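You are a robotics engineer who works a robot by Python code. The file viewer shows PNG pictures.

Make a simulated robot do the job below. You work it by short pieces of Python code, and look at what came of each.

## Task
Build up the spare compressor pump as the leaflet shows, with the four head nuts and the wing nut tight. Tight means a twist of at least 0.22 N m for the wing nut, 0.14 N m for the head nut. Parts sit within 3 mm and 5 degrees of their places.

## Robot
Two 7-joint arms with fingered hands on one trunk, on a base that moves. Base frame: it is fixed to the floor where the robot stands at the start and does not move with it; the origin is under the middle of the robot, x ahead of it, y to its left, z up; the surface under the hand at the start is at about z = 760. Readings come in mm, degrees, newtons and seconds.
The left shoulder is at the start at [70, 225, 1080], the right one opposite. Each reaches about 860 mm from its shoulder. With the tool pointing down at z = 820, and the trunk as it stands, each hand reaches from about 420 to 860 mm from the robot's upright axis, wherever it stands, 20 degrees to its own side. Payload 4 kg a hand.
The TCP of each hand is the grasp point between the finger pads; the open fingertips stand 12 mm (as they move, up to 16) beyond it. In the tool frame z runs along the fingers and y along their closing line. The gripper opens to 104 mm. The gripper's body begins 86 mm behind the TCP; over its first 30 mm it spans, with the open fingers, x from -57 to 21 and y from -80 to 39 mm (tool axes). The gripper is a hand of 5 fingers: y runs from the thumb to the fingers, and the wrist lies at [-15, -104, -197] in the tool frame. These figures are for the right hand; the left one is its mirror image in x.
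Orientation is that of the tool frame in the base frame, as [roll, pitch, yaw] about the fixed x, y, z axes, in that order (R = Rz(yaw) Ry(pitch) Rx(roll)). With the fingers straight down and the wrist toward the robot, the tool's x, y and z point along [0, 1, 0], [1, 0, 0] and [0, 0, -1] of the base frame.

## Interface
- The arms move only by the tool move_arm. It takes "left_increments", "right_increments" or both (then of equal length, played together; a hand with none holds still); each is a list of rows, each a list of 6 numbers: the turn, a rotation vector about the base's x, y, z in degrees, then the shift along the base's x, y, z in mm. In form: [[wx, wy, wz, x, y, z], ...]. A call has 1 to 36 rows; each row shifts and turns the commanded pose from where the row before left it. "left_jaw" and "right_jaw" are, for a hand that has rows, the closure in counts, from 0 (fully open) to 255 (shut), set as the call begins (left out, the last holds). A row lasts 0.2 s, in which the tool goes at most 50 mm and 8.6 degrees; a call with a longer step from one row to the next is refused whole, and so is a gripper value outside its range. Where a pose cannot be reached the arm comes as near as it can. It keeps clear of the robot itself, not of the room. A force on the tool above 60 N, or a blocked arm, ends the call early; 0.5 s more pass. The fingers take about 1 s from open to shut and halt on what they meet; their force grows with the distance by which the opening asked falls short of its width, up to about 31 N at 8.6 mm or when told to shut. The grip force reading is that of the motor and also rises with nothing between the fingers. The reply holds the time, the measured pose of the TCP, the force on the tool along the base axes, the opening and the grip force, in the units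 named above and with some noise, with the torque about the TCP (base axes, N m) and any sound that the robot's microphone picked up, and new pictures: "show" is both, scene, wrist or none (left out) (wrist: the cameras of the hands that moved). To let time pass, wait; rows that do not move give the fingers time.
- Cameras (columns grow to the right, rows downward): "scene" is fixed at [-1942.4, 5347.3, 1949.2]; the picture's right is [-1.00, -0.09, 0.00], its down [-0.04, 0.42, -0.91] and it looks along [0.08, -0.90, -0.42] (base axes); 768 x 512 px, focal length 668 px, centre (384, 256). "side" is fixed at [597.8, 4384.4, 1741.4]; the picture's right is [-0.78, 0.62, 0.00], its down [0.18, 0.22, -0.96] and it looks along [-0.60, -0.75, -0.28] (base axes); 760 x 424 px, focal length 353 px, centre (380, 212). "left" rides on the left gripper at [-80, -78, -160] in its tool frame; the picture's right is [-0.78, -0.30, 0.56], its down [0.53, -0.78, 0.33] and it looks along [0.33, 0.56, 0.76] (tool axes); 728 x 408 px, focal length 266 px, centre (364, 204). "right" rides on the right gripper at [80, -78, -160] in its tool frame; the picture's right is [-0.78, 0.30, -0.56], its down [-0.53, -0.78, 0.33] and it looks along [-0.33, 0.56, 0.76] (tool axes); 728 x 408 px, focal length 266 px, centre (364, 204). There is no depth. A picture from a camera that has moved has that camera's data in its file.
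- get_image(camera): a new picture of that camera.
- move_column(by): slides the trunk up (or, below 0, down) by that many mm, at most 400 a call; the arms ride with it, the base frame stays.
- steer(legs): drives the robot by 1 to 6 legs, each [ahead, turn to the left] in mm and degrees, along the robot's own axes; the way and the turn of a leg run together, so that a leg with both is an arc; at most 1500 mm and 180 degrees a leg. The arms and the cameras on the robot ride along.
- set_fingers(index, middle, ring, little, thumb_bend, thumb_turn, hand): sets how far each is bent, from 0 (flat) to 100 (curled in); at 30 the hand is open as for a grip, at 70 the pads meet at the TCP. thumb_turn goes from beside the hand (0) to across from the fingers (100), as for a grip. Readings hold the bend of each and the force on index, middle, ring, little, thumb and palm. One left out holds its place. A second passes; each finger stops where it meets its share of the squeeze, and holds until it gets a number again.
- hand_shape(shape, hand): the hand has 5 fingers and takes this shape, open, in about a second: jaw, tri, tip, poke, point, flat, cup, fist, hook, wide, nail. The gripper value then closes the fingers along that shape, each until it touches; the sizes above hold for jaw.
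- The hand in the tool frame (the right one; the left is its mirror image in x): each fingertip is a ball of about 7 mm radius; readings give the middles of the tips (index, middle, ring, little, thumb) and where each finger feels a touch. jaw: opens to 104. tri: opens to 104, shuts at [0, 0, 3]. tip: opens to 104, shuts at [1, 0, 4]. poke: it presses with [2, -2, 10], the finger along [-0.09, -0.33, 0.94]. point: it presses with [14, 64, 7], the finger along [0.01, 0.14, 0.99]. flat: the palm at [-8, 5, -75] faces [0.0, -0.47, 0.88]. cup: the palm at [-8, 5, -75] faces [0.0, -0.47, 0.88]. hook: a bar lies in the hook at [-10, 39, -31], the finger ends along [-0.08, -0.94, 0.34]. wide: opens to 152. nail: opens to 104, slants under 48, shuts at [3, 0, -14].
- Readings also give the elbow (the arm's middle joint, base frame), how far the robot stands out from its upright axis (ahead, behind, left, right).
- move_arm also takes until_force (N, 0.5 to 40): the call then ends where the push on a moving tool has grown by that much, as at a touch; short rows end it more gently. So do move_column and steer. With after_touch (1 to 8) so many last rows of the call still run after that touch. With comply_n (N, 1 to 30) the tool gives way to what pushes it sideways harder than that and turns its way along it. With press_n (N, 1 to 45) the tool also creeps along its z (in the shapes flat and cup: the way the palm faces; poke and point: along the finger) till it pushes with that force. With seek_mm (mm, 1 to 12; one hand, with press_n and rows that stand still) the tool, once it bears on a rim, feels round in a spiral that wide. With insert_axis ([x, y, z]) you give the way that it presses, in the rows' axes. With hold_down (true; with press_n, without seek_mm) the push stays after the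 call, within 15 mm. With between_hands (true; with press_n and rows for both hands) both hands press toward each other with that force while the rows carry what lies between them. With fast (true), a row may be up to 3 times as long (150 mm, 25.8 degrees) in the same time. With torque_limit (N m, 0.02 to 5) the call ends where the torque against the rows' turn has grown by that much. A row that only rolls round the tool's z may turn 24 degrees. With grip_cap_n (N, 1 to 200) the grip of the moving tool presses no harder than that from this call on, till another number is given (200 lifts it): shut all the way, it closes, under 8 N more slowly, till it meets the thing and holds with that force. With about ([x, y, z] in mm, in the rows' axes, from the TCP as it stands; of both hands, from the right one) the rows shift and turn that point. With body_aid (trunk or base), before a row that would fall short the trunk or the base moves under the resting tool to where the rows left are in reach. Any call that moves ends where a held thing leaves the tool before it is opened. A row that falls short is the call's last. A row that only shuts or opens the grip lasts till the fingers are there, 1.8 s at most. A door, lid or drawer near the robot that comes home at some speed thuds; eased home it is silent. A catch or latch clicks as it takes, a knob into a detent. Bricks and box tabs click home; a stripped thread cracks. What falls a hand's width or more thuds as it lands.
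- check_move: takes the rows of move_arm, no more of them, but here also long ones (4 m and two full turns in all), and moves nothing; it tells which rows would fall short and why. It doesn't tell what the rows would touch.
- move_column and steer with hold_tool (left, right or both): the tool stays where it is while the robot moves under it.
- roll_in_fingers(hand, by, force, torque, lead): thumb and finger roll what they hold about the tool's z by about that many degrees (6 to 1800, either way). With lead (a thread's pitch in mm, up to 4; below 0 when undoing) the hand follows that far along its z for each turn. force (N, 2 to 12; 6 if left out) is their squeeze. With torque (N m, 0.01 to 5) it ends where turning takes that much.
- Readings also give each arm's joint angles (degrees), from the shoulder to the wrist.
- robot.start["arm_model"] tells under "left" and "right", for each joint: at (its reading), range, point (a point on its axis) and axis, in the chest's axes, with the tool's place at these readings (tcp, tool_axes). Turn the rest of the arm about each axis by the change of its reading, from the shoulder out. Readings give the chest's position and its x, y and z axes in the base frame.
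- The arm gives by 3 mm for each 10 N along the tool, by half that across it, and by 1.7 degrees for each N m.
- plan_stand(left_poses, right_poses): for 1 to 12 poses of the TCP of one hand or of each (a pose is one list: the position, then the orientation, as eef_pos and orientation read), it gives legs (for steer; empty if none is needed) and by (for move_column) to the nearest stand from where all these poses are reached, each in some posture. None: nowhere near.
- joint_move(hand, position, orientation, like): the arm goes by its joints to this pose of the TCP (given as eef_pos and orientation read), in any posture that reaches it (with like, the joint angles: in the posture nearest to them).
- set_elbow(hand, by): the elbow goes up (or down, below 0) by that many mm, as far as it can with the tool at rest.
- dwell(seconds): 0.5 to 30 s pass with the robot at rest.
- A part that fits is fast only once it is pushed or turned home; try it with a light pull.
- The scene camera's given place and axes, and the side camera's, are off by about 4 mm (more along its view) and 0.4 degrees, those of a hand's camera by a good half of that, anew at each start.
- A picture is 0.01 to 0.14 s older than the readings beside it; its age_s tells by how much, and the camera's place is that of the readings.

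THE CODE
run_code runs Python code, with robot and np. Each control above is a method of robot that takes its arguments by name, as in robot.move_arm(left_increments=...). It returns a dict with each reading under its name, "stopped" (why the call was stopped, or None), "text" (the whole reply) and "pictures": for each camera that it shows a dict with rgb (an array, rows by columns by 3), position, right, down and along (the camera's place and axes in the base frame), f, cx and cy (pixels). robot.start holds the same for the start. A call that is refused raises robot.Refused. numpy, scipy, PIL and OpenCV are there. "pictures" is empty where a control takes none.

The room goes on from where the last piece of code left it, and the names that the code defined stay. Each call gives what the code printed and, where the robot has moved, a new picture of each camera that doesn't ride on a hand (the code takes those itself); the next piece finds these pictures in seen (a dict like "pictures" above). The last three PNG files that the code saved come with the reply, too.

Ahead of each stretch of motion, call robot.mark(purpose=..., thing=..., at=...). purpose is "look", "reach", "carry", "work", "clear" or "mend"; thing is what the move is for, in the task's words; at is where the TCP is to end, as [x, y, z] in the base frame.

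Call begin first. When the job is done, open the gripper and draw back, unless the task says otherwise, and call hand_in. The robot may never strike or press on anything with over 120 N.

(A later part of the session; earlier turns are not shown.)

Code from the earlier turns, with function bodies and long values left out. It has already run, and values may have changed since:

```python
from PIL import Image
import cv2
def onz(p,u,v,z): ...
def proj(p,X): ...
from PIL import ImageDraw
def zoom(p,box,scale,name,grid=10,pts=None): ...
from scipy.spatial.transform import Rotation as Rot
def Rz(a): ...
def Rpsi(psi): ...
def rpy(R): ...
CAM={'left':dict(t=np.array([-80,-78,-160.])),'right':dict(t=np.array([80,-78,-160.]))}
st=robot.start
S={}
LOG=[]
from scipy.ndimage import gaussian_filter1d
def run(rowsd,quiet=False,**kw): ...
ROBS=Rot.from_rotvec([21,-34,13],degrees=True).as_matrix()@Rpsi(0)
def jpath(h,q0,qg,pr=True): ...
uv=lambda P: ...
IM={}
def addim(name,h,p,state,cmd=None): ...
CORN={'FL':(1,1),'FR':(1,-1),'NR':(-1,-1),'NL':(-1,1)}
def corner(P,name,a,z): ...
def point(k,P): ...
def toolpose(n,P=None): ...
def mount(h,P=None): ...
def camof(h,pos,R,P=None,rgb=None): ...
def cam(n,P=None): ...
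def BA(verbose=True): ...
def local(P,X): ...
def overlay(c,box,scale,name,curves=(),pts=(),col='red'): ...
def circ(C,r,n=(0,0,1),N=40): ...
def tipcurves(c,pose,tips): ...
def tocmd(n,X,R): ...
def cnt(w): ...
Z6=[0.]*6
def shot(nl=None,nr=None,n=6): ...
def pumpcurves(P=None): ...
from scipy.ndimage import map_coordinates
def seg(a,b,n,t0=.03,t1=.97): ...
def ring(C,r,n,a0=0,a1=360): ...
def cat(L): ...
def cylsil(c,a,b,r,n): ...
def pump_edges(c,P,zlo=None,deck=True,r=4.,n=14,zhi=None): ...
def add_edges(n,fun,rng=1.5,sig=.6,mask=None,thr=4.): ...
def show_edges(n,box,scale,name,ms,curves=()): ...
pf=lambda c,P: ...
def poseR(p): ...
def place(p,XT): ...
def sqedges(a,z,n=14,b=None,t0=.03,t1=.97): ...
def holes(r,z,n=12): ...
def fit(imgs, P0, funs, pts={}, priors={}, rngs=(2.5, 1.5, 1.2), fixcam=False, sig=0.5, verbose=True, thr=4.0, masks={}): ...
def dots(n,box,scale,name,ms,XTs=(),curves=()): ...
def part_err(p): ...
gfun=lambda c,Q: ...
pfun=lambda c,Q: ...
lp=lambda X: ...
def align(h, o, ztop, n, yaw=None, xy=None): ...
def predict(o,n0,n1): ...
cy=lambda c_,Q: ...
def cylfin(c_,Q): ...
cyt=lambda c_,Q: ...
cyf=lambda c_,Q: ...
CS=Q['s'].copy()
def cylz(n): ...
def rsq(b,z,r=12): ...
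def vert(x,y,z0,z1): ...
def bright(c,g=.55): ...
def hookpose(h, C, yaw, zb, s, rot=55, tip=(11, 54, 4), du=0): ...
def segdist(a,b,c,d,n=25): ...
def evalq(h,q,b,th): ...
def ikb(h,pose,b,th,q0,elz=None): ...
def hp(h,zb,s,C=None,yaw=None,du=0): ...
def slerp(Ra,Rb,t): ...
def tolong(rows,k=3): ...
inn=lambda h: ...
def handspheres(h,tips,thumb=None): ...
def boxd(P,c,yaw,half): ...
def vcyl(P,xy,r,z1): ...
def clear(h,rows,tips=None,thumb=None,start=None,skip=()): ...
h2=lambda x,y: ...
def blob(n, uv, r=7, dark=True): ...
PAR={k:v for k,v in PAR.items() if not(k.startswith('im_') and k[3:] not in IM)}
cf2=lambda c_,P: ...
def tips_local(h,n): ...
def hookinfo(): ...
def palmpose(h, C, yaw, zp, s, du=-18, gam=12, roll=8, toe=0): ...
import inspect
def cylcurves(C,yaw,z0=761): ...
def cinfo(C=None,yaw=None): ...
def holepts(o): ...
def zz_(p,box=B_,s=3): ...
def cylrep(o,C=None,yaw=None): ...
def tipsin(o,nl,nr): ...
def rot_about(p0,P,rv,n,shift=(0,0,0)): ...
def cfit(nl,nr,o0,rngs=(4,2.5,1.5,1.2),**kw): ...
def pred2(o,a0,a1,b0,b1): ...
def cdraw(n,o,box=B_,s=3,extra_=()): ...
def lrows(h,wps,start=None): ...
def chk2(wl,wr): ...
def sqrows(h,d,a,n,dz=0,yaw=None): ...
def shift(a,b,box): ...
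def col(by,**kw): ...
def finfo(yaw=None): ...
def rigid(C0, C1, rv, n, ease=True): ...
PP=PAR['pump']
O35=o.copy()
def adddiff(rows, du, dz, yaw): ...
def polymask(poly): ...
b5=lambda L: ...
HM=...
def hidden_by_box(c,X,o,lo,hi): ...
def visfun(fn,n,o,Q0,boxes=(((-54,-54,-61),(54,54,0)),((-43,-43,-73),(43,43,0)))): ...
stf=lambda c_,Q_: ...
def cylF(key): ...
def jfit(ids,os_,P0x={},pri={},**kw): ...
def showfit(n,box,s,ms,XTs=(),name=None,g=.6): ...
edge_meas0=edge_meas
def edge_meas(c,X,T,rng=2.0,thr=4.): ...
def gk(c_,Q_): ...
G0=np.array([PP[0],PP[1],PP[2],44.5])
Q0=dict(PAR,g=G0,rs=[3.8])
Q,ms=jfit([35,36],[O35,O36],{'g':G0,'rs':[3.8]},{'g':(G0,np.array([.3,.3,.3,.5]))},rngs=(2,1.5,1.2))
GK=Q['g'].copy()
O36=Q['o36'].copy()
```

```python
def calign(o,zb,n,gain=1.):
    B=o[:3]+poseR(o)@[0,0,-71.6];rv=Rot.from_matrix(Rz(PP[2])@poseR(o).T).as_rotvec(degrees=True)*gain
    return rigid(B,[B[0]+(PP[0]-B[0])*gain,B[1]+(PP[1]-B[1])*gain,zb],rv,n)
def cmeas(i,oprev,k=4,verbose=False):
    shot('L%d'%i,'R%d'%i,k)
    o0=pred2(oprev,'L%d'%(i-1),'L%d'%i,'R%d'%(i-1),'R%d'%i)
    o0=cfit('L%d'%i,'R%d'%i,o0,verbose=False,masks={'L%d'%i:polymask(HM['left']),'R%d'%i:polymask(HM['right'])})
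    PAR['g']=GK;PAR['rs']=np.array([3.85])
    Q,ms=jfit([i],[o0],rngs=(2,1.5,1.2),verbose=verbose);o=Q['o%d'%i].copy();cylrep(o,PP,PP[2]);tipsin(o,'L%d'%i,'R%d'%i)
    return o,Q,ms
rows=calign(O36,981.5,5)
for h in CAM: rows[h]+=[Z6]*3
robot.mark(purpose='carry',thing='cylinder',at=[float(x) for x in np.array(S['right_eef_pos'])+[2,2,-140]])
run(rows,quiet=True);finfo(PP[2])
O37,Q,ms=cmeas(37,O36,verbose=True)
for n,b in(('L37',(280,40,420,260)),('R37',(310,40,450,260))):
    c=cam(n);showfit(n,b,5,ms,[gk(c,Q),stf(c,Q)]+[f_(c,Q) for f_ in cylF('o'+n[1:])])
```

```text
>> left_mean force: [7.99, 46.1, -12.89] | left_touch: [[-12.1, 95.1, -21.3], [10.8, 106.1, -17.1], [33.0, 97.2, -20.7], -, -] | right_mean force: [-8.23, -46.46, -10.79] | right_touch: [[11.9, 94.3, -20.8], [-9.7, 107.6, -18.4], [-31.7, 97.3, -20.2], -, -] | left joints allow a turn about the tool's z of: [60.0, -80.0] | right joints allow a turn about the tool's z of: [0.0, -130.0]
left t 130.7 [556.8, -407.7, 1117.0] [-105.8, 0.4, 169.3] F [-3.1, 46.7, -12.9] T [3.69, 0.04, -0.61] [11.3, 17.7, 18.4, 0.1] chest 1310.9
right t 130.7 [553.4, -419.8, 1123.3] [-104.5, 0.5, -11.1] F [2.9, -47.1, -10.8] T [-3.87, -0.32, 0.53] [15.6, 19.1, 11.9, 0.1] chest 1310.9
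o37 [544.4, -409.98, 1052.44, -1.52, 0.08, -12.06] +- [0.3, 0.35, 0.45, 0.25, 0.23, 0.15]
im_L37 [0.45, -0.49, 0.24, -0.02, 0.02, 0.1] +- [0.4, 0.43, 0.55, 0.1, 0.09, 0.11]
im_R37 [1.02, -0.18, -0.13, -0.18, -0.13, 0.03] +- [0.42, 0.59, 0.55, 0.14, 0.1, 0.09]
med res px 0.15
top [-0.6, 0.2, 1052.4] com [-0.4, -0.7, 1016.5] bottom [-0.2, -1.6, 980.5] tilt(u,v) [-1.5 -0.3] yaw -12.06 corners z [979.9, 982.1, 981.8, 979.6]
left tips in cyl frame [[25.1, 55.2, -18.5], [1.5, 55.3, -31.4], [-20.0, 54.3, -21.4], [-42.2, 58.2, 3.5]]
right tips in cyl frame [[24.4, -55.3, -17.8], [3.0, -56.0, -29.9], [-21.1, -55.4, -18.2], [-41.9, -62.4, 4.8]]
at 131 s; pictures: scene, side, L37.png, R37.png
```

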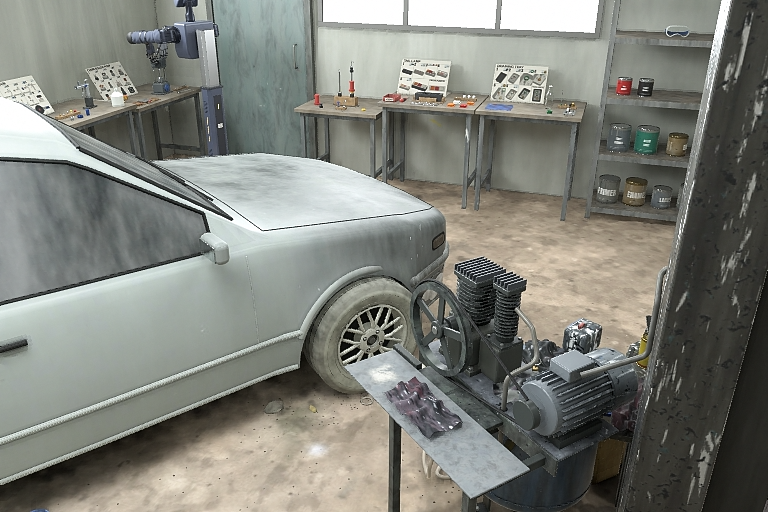

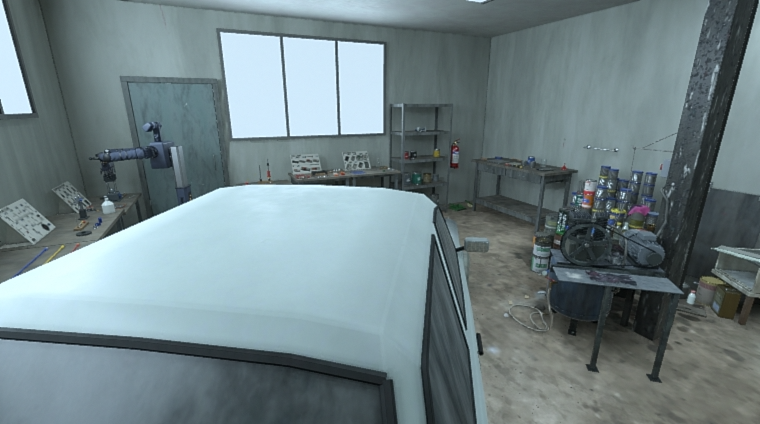

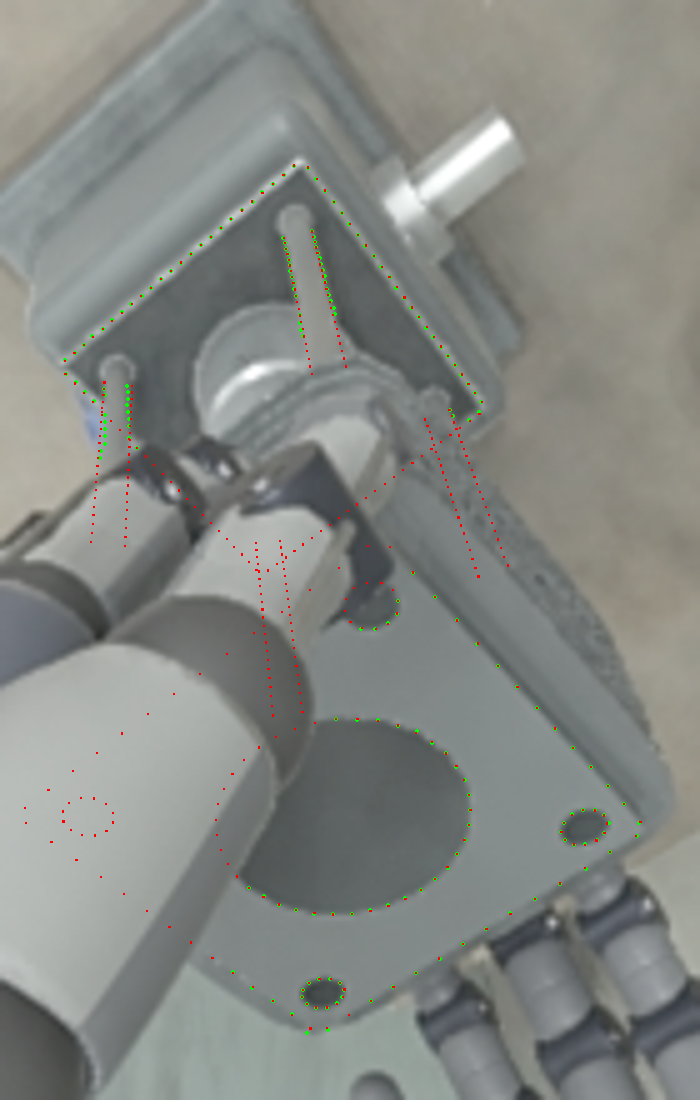

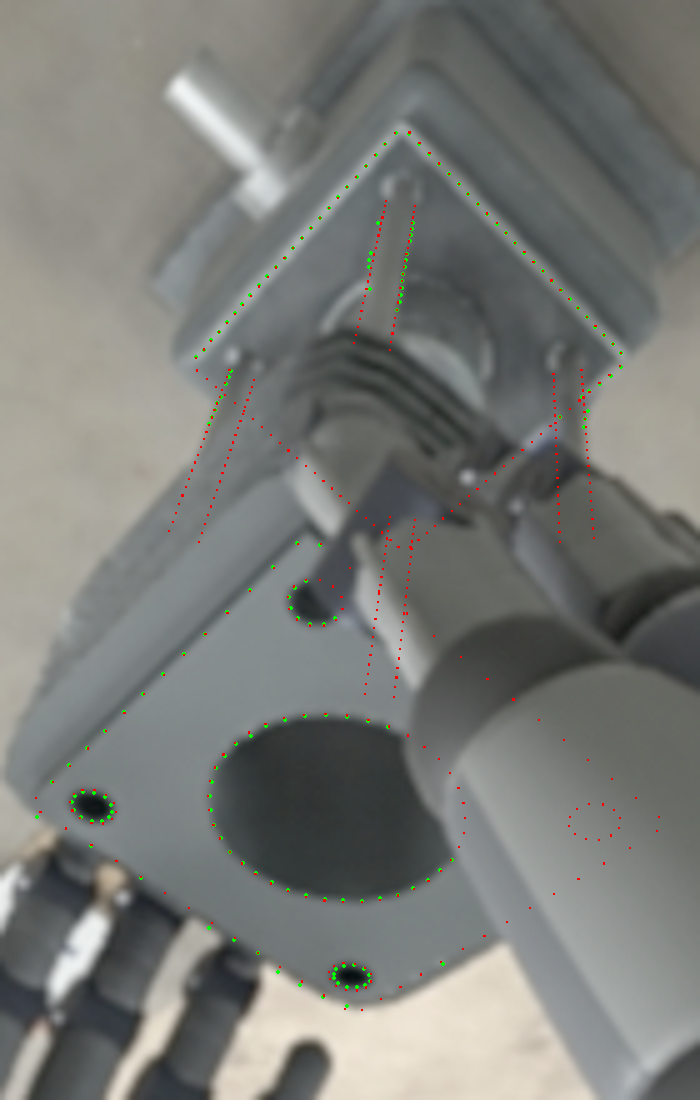

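```python
o=O37;Cg=o[:3]+poseR(o)@[0,0,-25]
rows=adddiff(rigid(Cg,Cg+Rz(PP[2])@[0.3,0.4,-1.0],[0,0,-1.2],3),0,1.2,PP[2])
for h in CAM: rows[h]+=[Z6]*3
run(rows,quiet=True);finfo(PP[2])
O38,Q,ms=cmeas(38,O37)
```

```text
>> left_mean force: [8.64, 46.11, -11.63] | left_touch: [[-12.2, 95.0, -20.0], [11.6, 105.8, -17.2], [32.4, 96.3, -19.1], -, -] | right_mean force: [-8.38, -45.68, -12.12] | right_touch: [[12.5, 96.0, -20.9], [-11.1, 106.6, -18.2], [-32.4, 97.2, -19.2], -, -] | left joints allow a turn about the tool's z of: [60.0, -70.0] | right joints allow a turn about the tool's z of: [0.0, -130.0]
left t 132.0 [557.2, -406.3, 1119.5] [-105.9, 0.2, 168.1] F [-2.4, 46.8, -11.6] T [3.7, 0.03, -0.63] [10.5, 17.5, 18.3, 0.1] chest 1310.9
right t 132.0 [553.6, -419.9, 1119.7] [-104.2, 0.5, -11.9] F [2.6, -46.4, -12.1] T [-3.72, -0.26, 0.53] [15.9, 18.2, 12.6, 0.1] chest 1310.9
top [-0.2, 0.1, 1051.4] com [-0.5, 0.5, 1015.4] bottom [-0.9, 0.9, 979.4] tilt(u,v) [0.6 0.6] yaw -12.9 corners z [979.9, 979.0, 979.8, 980.7]
left tips in cyl frame [[24.2, 55.1, -18.0], [1.7, 54.8, -29.9], [-21.2, 54.5, -20.0], [-42.5, 60.0, 3.1]]
right tips in cyl frame [[25.3, -55.8, -18.6], [1.8, -55.9, -30.6], [-20.5, -55.7, -20.8], [-42.2, -61.1, 4.0]]
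at 132 s; pictures: scene, side
```

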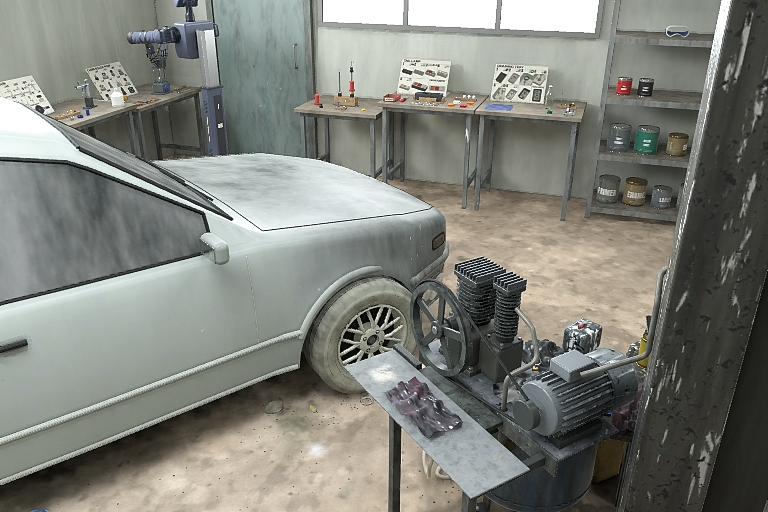

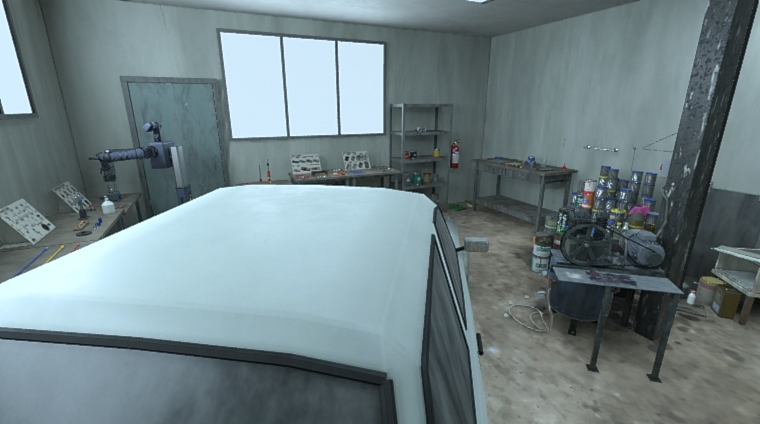

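```python
o=O38;Cg=o[:3]+poseR(o)@[0,0,-25]
rows=adddiff(rigid(Cg,Cg+Rz(PP[2])@[0.6,-0.4,-0.3],[0,0,-0.5],2),0,-0.25,PP[2])
for h in CAM: rows[h]+=[Z6]+[[0,0,0,0,0,-1.5]]*5+[Z6]*3
run(rows,quiet=True);finfo(PP[2])
O39,Q,ms=cmeas(39,O38)
```

```text
>> left_mean force: [8.04, 45.66, -12.07] | left_touch: [[-12.7, 94.8, -20.2], [10.7, 106.8, -17.7], [33.3, 97.6, -21.4], -, -] | right_mean force: [-8.45, -45.67, -11.58] | right_touch: [[12.0, 95.0, -21.3], [-11.0, 107.2, -18.4], [-32.8, 96.6, -19.6], -, -] | left joints allow a turn about the tool's z of: [60.0, -70.0] | right joints allow a turn about the tool's z of: [0.0, -130.0]
left t 134.7 [557.5, -408.8, 1111.5] [-105.9, 0.0, 168.0] F [-2.9, 46.3, -12.1] T [3.69, 0.05, -0.61] [9.4, 18.8, 18.3, 0.0] chest 1310.9
right t 134.7 [554.3, -420.1, 1112.2] [-104.3, 0.4, -12.7] F [2.5, -46.4, -11.6] T [-3.8, -0.32, 0.52] [16.3, 17.7, 12.5, 0.1] chest 1310.9
top [0.5, -0.4, 1043.7] com [0.4, -0.2, 1007.7] bottom [0.4, 0.1, 971.7] tilt(u,v) [0.4 0. ] yaw -13.11 corners z [972.4, 971.8, 971.8, 972.4]
left tips in cyl frame [[24.9, 56.0, -18.3], [1.0, 56.4, -30.5], [-20.8, 54.9, -21.0], [-42.2, 59.2, 3.6]]
right tips in cyl frame [[24.9, -55.9, -17.8], [1.4, -56.0, -30.3], [-20.9, -55.6, -20.4], [-42.3, -61.0, 4.6]]
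at 135 s; pictures: scene, side
```

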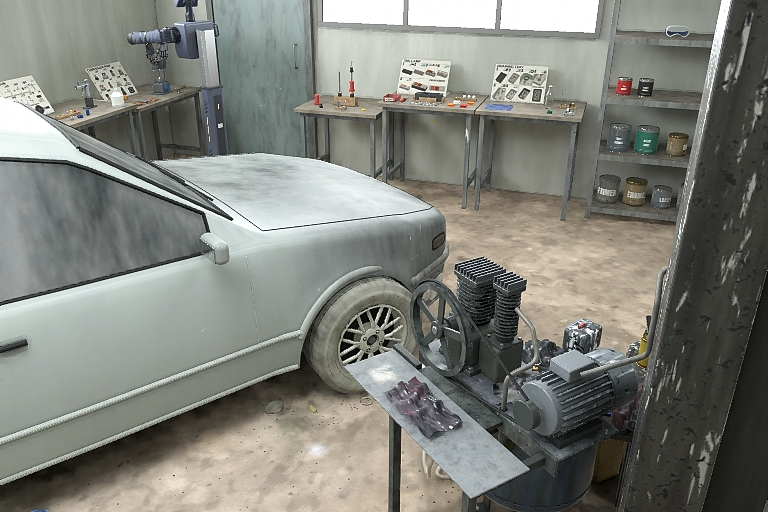

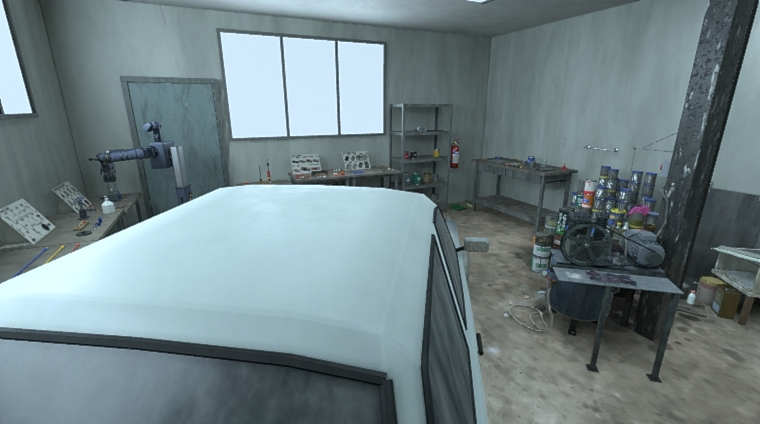

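```python
def load(): return -(S['left_contact_force'][2]+S['right_contact_force'][2])
for by in (-24,-62):
    col(by);finfo(PP[2]);print('load',round(load(),1))
    if load()<17 or S.get('stopped'): break
O40,Q,ms=cmeas(40,O39,k=2)
for n,b in(('L40',(260,40,460,270)),('R40',(270,40,470,270))):
    c=cam(n);showfit(n,b,4,ms,[gk(c,Q),stf(c,Q)]+[f_(c,Q) for f_ in cylF('o'+n[1:])])
```

```text
left t 135.7 [558.5, -405.2, 1087.2] [-105.9, 0.0, 168.0] F [-2.0, 46.3, -11.9] T [3.7, 0.0, -0.59] [9.8, 18.3, 18.5, 0.0] chest 1284.3
right t 135.7 [553.0, -419.7, 1090.1] [-104.3, 0.4, -12.6] F [2.8, -45.2, -10.8] T [-3.79, -0.29, 0.51] [16.4, 17.6, 12.3, 0.1] chest 1284.3
load 22.7
left t 137.2 [558.7, -407.5, 1024.6] [-105.7, 0.1, 168.1] F [-3.2, 45.5, -12.1] T [3.68, 0.03, -0.61] [9.2, 18.3, 18.5, 0.0] chest 1223.9
right t 137.2 [552.5, -420.5, 1026.1] [-104.3, 0.4, -12.7] F [2.8, -45.3, -11.6] T [-3.73, -0.26, 0.49] [17.3, 16.7, 12.1, 0.1] chest 1223.9
load 23.7
top [0.2, -0.8, 957.5] com [0.2, -0.6, 921.5] bottom [0.2, -0.5, 885.5] tilt(u,v) [ 0.2 -0. ] yaw -13.34 corners z [886.1, 885.8, 885.7, 886.1]
left tips in cyl frame [[23.9, 55.5, -18.7], [2.3, 54.8, -30.3], [-20.0, 55.3, -20.3], [-41.4, 59.5, 4.3]]
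right tips in cyl frame [[23.5, -55.0, -18.0], [1.4, -56.1, -30.0], [-20.9, -55.0, -19.4], [-42.2, -61.4, 5.0]]
at 137 s; pictures: scene, side, L40.png, R40.png
```

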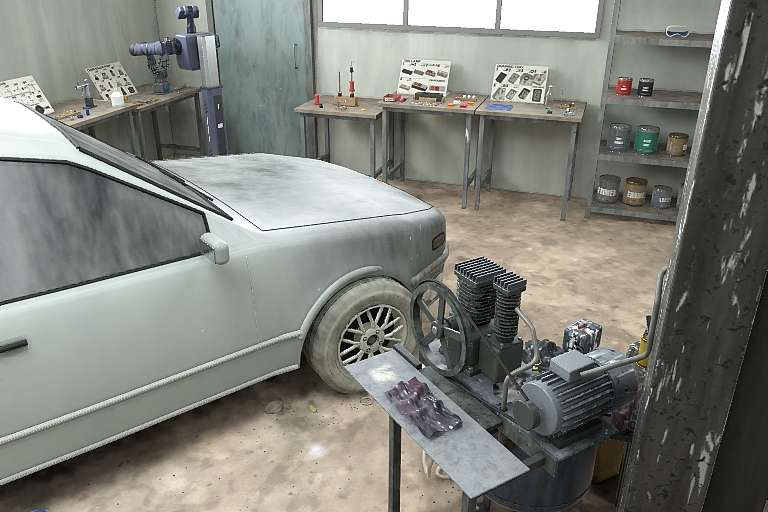

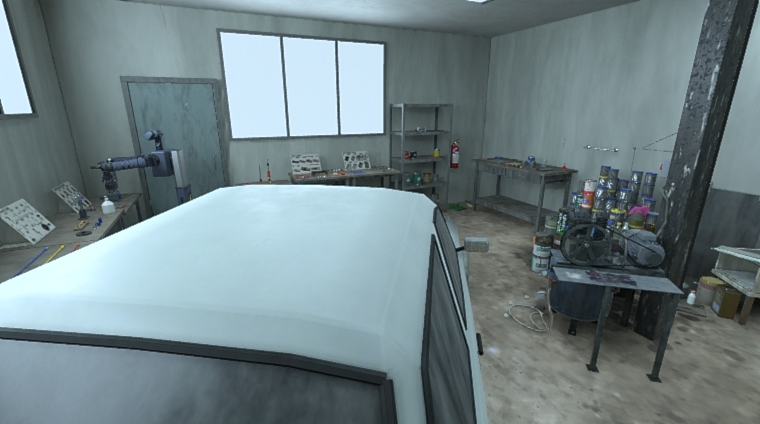

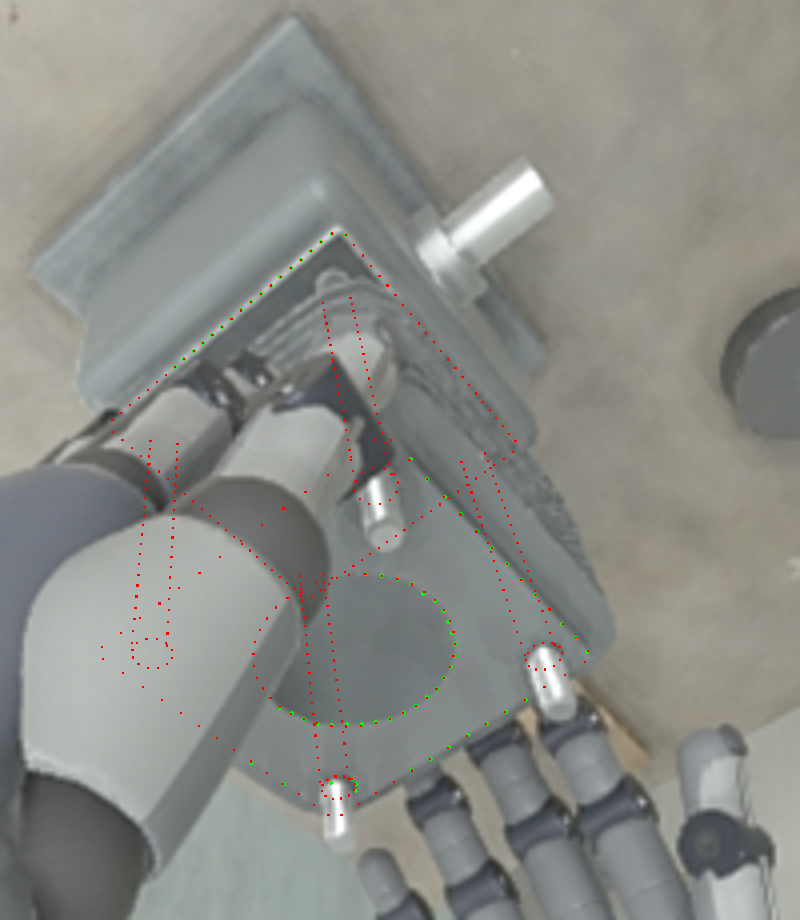

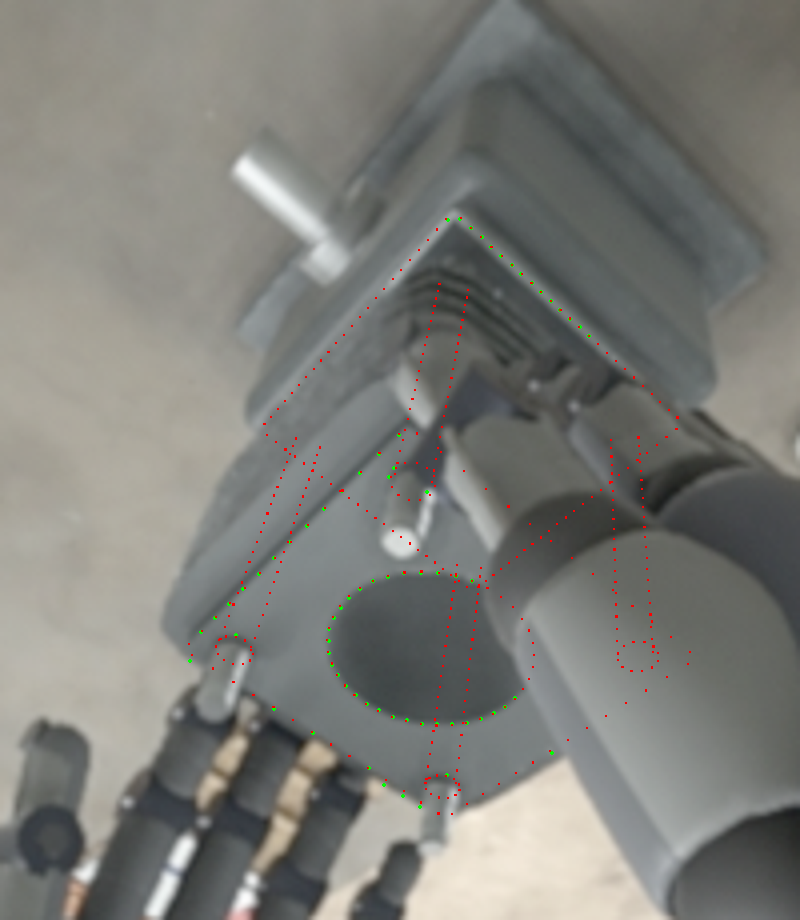

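```python
col(-26);print('load',round(load(),1))
rows={h:[[0,0,0,0,0,-2.]]*4+[Z6]*2 for h in CAM}
run(rows,quiet=True);finfo(PP[2])
O41,Q,ms=cmeas(41,O40,k=2)
```

```text
load 23.5
  >> left_mean force: [9.09, 44.74, -6.79] | left_touch: [[-12.0, 94.4, -19.6], [11.2, 106.0, -16.5], [32.4, 96.1, -20.3], -, -] | right_mean force: [-7.17, -45.86, -3.19] | right_touch: [[12.2, 94.2, -20.1], [-11.1, 106.0, -16.6], [-33.1, 95.6, -19.3], -, -] | left joints allow a turn about the tool's z of: [60.0, -70.0] | right joints allow a turn about the tool's z of: [0.0, -130.0]
left t 139.9 [558.8, -405.9, 995.9] [-106.0, 0.2, 167.7] F [-1.7, 45.6, -6.8] T [3.88, 0.07, -0.62] [9.7, 17.5, 18.8, 0.0] chest 1196.9
right t 139.9 [554.2, -421.1, 996.7] [-104.9, 0.1, -12.7] F [3.8, -46.3, -3.2] T [-4.07, -0.27, 0.53] [16.3, 18.3, 11.6, 0.0] chest 1196.9
top [0.4, -0.1, 930.1] com [0.3, 0.1, 894.1] bottom [0.2, 0.2, 858.1] tilt(u,v) [0.3 0.2] yaw -13.17 corners z [858.6, 858.2, 858.4, 858.8]
left tips in cyl frame [[23.8, 55.9, -18.0], [1.6, 55.8, -30.7], [-21.0, 54.2, -20.3], [-42.3, 60.5, 3.0]]
right tips in cyl frame [[24.2, -55.4, -18.2], [0.6, -55.0, -31.4], [-21.1, -55.1, -20.9], [-42.8, -62.1, 2.8]]
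at 140 s; pictures: scene, side
```

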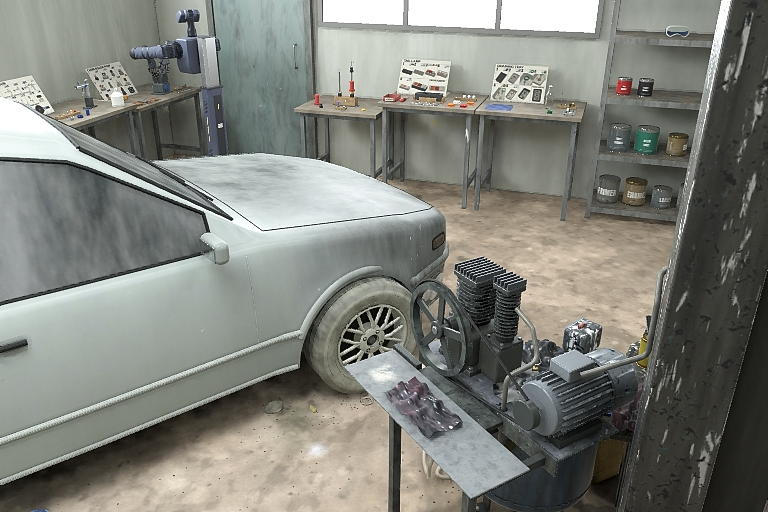

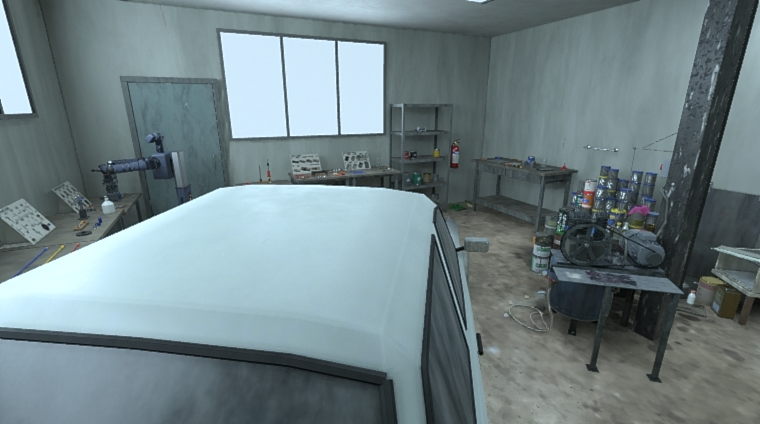

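```python
print(rpy(ROBS),rpy(Rpsi(-13.7)));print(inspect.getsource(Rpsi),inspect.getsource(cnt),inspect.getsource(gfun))
for n in ('R3','L4','L6','R6','L18'): print(n,IM[n]['pos'],rpy(IM[n]['R']))
Image.fromarray(IM['R6']['rgb']).resize((1456,816),Image.BICUBIC).save('a.png')
zoom(cam('L29'),(120,100,260,220),8,'b.png')
zoom(cam('R28'),(330,280,450,380),9,'c.png')
for l in LOG[:13]: print(l['time'],l['left_eef_pos'],l['left_orientation'],l['left_grip_width'],l['left_finger forces'],l['left_fingertips'],l['right_joint angles'])
```

```text
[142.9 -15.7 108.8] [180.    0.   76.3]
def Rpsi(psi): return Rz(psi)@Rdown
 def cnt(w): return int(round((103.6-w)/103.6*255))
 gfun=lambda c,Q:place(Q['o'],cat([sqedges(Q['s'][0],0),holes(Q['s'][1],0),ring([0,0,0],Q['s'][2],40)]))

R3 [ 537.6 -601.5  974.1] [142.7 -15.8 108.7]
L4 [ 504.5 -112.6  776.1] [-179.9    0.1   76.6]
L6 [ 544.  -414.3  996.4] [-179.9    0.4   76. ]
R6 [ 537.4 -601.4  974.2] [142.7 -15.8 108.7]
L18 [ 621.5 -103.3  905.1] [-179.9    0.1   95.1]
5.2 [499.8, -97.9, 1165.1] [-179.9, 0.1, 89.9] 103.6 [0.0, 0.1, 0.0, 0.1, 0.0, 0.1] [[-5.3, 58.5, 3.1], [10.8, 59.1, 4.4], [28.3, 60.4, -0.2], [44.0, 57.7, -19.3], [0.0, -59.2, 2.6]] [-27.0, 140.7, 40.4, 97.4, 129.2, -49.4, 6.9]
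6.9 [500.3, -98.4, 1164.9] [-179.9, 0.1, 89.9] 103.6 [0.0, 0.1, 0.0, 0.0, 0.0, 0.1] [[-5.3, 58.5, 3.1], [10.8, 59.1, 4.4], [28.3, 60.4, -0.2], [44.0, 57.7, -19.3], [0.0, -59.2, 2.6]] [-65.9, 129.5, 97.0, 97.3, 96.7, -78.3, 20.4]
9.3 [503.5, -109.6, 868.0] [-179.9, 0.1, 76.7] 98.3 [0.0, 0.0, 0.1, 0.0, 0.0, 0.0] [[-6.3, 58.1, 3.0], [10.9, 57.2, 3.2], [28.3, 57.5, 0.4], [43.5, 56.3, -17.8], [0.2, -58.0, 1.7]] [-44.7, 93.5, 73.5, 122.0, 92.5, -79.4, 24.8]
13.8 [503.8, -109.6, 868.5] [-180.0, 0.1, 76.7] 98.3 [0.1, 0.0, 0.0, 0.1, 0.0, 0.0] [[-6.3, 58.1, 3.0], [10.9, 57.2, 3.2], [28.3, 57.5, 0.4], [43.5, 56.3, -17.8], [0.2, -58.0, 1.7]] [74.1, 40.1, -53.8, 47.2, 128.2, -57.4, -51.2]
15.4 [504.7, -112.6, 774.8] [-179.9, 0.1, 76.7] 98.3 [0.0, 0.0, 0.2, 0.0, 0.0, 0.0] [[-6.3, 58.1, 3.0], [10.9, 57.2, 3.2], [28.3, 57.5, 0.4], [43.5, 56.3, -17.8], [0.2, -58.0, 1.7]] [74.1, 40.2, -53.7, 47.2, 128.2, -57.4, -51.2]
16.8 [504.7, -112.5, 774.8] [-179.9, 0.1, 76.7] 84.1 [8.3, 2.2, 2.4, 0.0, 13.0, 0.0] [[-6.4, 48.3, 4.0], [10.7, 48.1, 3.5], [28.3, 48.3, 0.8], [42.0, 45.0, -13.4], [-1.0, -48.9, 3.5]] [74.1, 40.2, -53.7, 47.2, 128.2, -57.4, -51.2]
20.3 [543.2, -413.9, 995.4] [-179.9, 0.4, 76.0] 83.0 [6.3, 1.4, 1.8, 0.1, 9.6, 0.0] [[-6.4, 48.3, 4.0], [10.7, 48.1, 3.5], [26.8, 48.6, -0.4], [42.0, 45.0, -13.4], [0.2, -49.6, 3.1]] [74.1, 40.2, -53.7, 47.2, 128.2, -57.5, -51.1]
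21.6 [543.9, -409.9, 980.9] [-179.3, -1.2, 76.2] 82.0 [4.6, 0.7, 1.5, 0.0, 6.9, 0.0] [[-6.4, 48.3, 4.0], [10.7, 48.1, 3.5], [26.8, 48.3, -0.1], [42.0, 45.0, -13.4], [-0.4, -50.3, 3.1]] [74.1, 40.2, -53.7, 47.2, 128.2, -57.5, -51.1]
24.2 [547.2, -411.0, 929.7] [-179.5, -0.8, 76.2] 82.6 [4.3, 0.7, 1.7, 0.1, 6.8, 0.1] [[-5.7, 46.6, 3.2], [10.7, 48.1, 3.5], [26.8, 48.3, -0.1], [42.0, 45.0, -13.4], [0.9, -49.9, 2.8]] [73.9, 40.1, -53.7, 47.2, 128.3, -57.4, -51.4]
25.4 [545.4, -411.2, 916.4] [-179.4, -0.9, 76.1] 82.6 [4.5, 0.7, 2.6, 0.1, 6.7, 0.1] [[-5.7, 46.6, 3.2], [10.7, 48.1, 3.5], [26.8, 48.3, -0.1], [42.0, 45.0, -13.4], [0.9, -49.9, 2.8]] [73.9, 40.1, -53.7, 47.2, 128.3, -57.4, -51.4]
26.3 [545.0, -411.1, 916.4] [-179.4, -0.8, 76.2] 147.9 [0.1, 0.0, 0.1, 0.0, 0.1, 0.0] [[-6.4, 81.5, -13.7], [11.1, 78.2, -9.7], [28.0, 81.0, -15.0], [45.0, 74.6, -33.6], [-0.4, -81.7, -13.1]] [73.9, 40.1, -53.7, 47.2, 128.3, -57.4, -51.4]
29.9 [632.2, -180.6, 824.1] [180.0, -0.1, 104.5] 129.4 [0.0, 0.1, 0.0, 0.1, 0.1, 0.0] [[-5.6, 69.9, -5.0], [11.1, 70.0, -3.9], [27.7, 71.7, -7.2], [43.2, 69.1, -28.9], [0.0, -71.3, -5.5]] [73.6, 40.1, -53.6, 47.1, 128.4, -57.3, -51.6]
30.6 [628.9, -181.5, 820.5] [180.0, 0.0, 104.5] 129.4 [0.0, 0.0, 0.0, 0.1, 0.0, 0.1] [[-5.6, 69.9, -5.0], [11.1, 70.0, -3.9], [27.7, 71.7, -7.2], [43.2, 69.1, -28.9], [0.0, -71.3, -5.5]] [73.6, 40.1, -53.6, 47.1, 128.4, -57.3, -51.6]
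at 140 s; pictures: a.png, b.png, c.png
```

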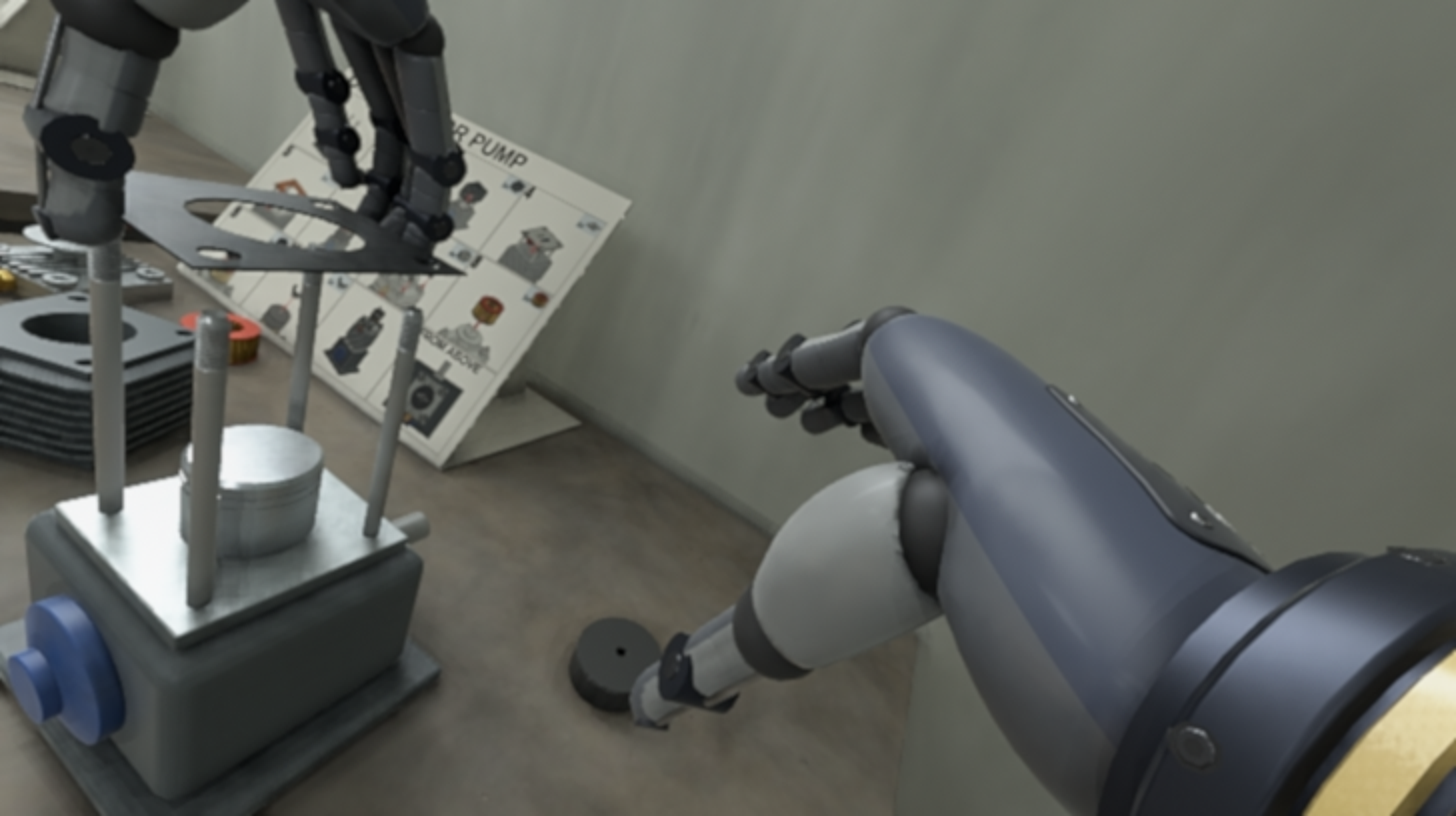

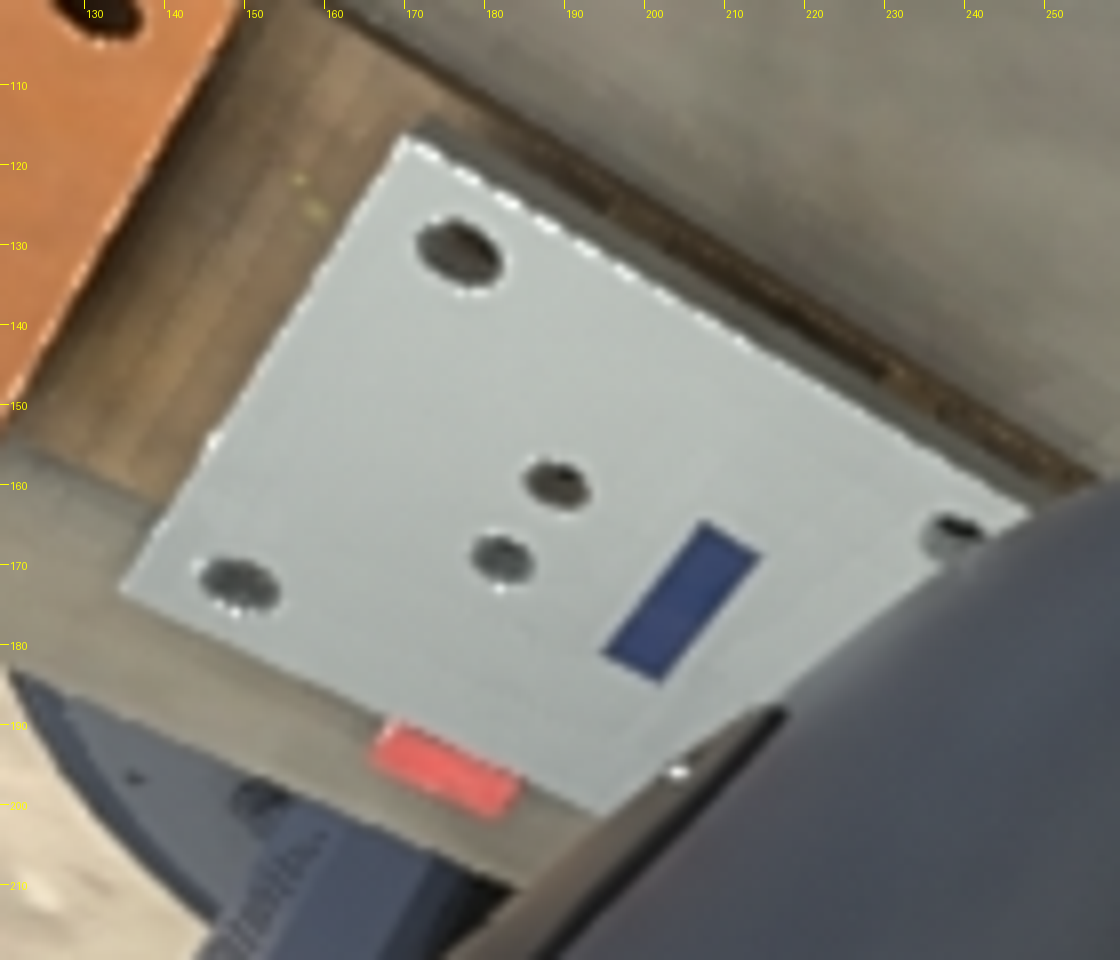

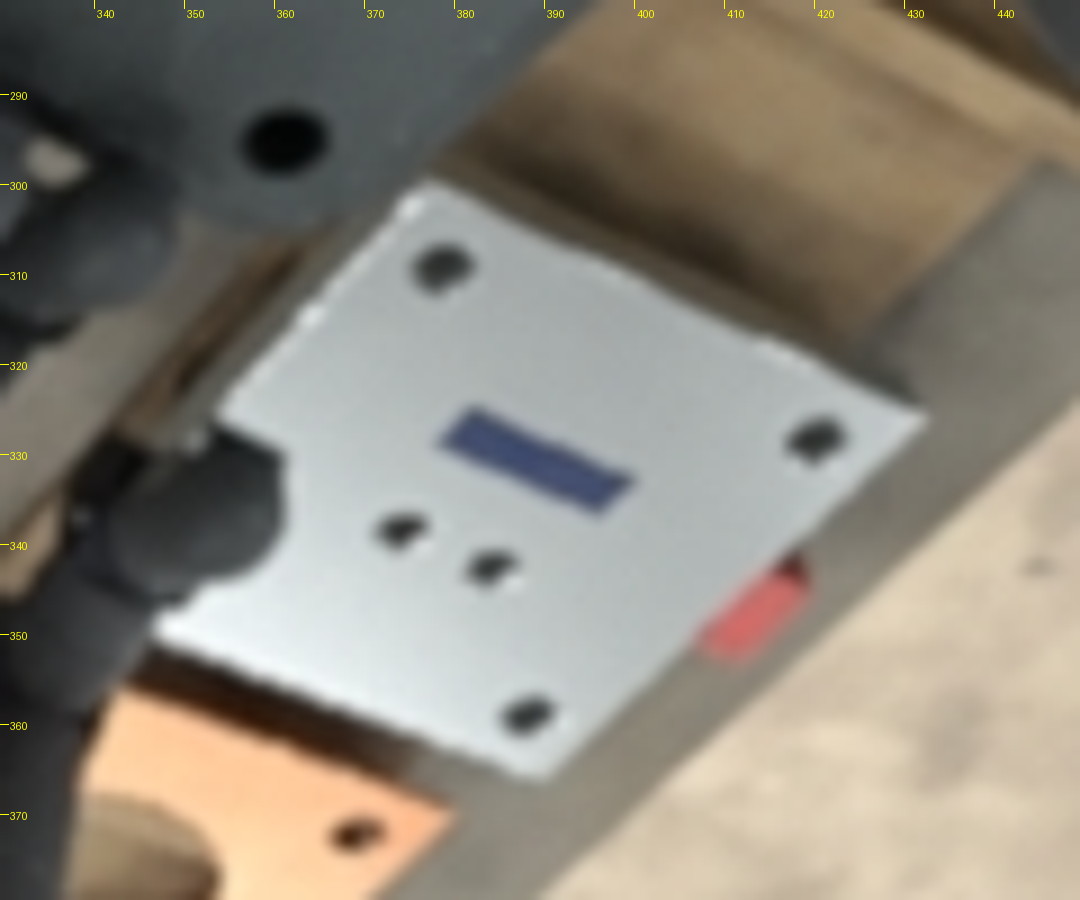

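```python
print({k:np.round(v,1) for k,v in PAR.items() if not k.startswith('im_')}.keys())
VP=np.array([529.8,-5.2,783.4,0,0,-13.7]);CG=np.array([555.3,100.0,776.7,0,0,-13.7])
vpf=lambda c_,Q_:place(Q_['vp'],cat([sqedges(Q_['vs'][0],0),holes(Q_['vs'][1],0)]))
cgf=lambda c_,Q_:place(Q_['cg'],cat([sqedges(Q_['cs'][0],0),holes(Q_['cs'][1],0),ring([0,0,0],Q_['cs'][2],40)]))
names=['L29','L34','R25','R26','L25']
funs={n:[vpf,cgf] for n in names};funs['L25']=[cgf]
for n in ('L29','R25','R26'): pass
flat=np.array([5,5,3,.02,.02,2])
Q,ms=fit(names,{'vp':VP,'cg':CG,'vs':[43,4.6],'cs':[43,4.6,24.8]},funs,rngs=(3,2,1.5,1.2),priors={'vp':(VP,flat),'cg':(CG,flat)},masks={'L29':polymask(HM['left']),'L34':polymask(HM['left'])})
VP=Q['vp'].copy();CG=Q['cg'].copy();VS=Q['vs'].copy();CGS=Q['cs'].copy()
for n,b in(('L29',(0,10,260,220)),('L34',(100,0,280,150))):
    c=cam(n);showfit(n,b,5,ms,[vpf(c,Q),cgf(c,Q)],g=1)
# tab corners
c=cam('L29');loc=lambda X,o_:np.round((np.array(X)-o_[:3])@poseR(o_),1)
for uv in [(120+392/8,100+720/8),(120+371/8,100+763/8),(120+497/8,100+821/8),(120+524/8,100+778/8)]: print(loc(onz(c,uv,VP[2]),VP))
c=cam('R28')
for uv in [(330+697/9,280+640/9),(330+735/9,280+664/9),(330+811/9,280+598/9),(330+775/9,280+570/9),(330+800/9,280+550/9)]: print('R',loc(onz(c,uv,VP[2]),VP))
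```

```text
dict_keys(['a', 'pump', 'g', 'c', 'v', 'k', 'h', 'mleft', 'mright', 'zt', 'filt', 'speck', 'speckA', 'nut1', 'nut2', 'nut3', 'cover', 'ring', 'speckB', 'rs', 'c2'])
vp [529.68, -4.79, 782.42, -0.0, -0.0, -13.68] +- [0.56, 0.57, 0.53, 0.02, 0.02, 0.11]
cg [555.09, 100.19, 775.71, 0.0, 0.0, -13.67] +- [0.58, 0.6, 0.55, 0.02, 0.02, 0.09]
vs [44.32, 3.86] +- [0.08, 0.07]
cs [44.21, 4.28, 24.66] +- [0.07, 0.05, 0.06]
im_L29 [-0.09, -0.06, 0.03, -0.08, -0.04, 0.01] +- [0.6, 0.59, 0.53, 0.09, 0.09, 0.08]
im_L34 [-0.31, -0.18, 0.42, 0.01, 0.01, 0.01] +- [0.71, 0.69, 0.63, 0.09, 0.09, 0.08]
im_R25 [0.28, 0.17, -0.62, -0.07, -0.02, -0.02] +- [0.62, 0.64, 0.73, 0.09, 0.09, 0.08]
im_R26 [-0.37, 0.79, 0.12, -0.02, 0.02, 0.03] +- [0.61, 0.71, 0.54, 0.08, 0.09, 0.09]
im_L25 [0.53, -0.72, 0.06, -0.04, -0.01, -0.02] +- [0.64, 0.63, 0.56, 0.11, 0.1, 0.1]
med res px 0.11
Traceback (most recent call last):
  File "code96", line 15, in <module>
    for uv in [(120+392/8,100+720/8),(120+371/8,100+763/8),(120+497/8,100+821/8),(120+524/8,100+778/8)]: print(loc(onz(c,uv,VP[2]),VP))
                                                                                                                   ~~~^^^^^^^^^^^^
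TypeError: onz() missing 1 required positional argument: 'z'
at 140 s; pictures: L29.png, L34.png
```

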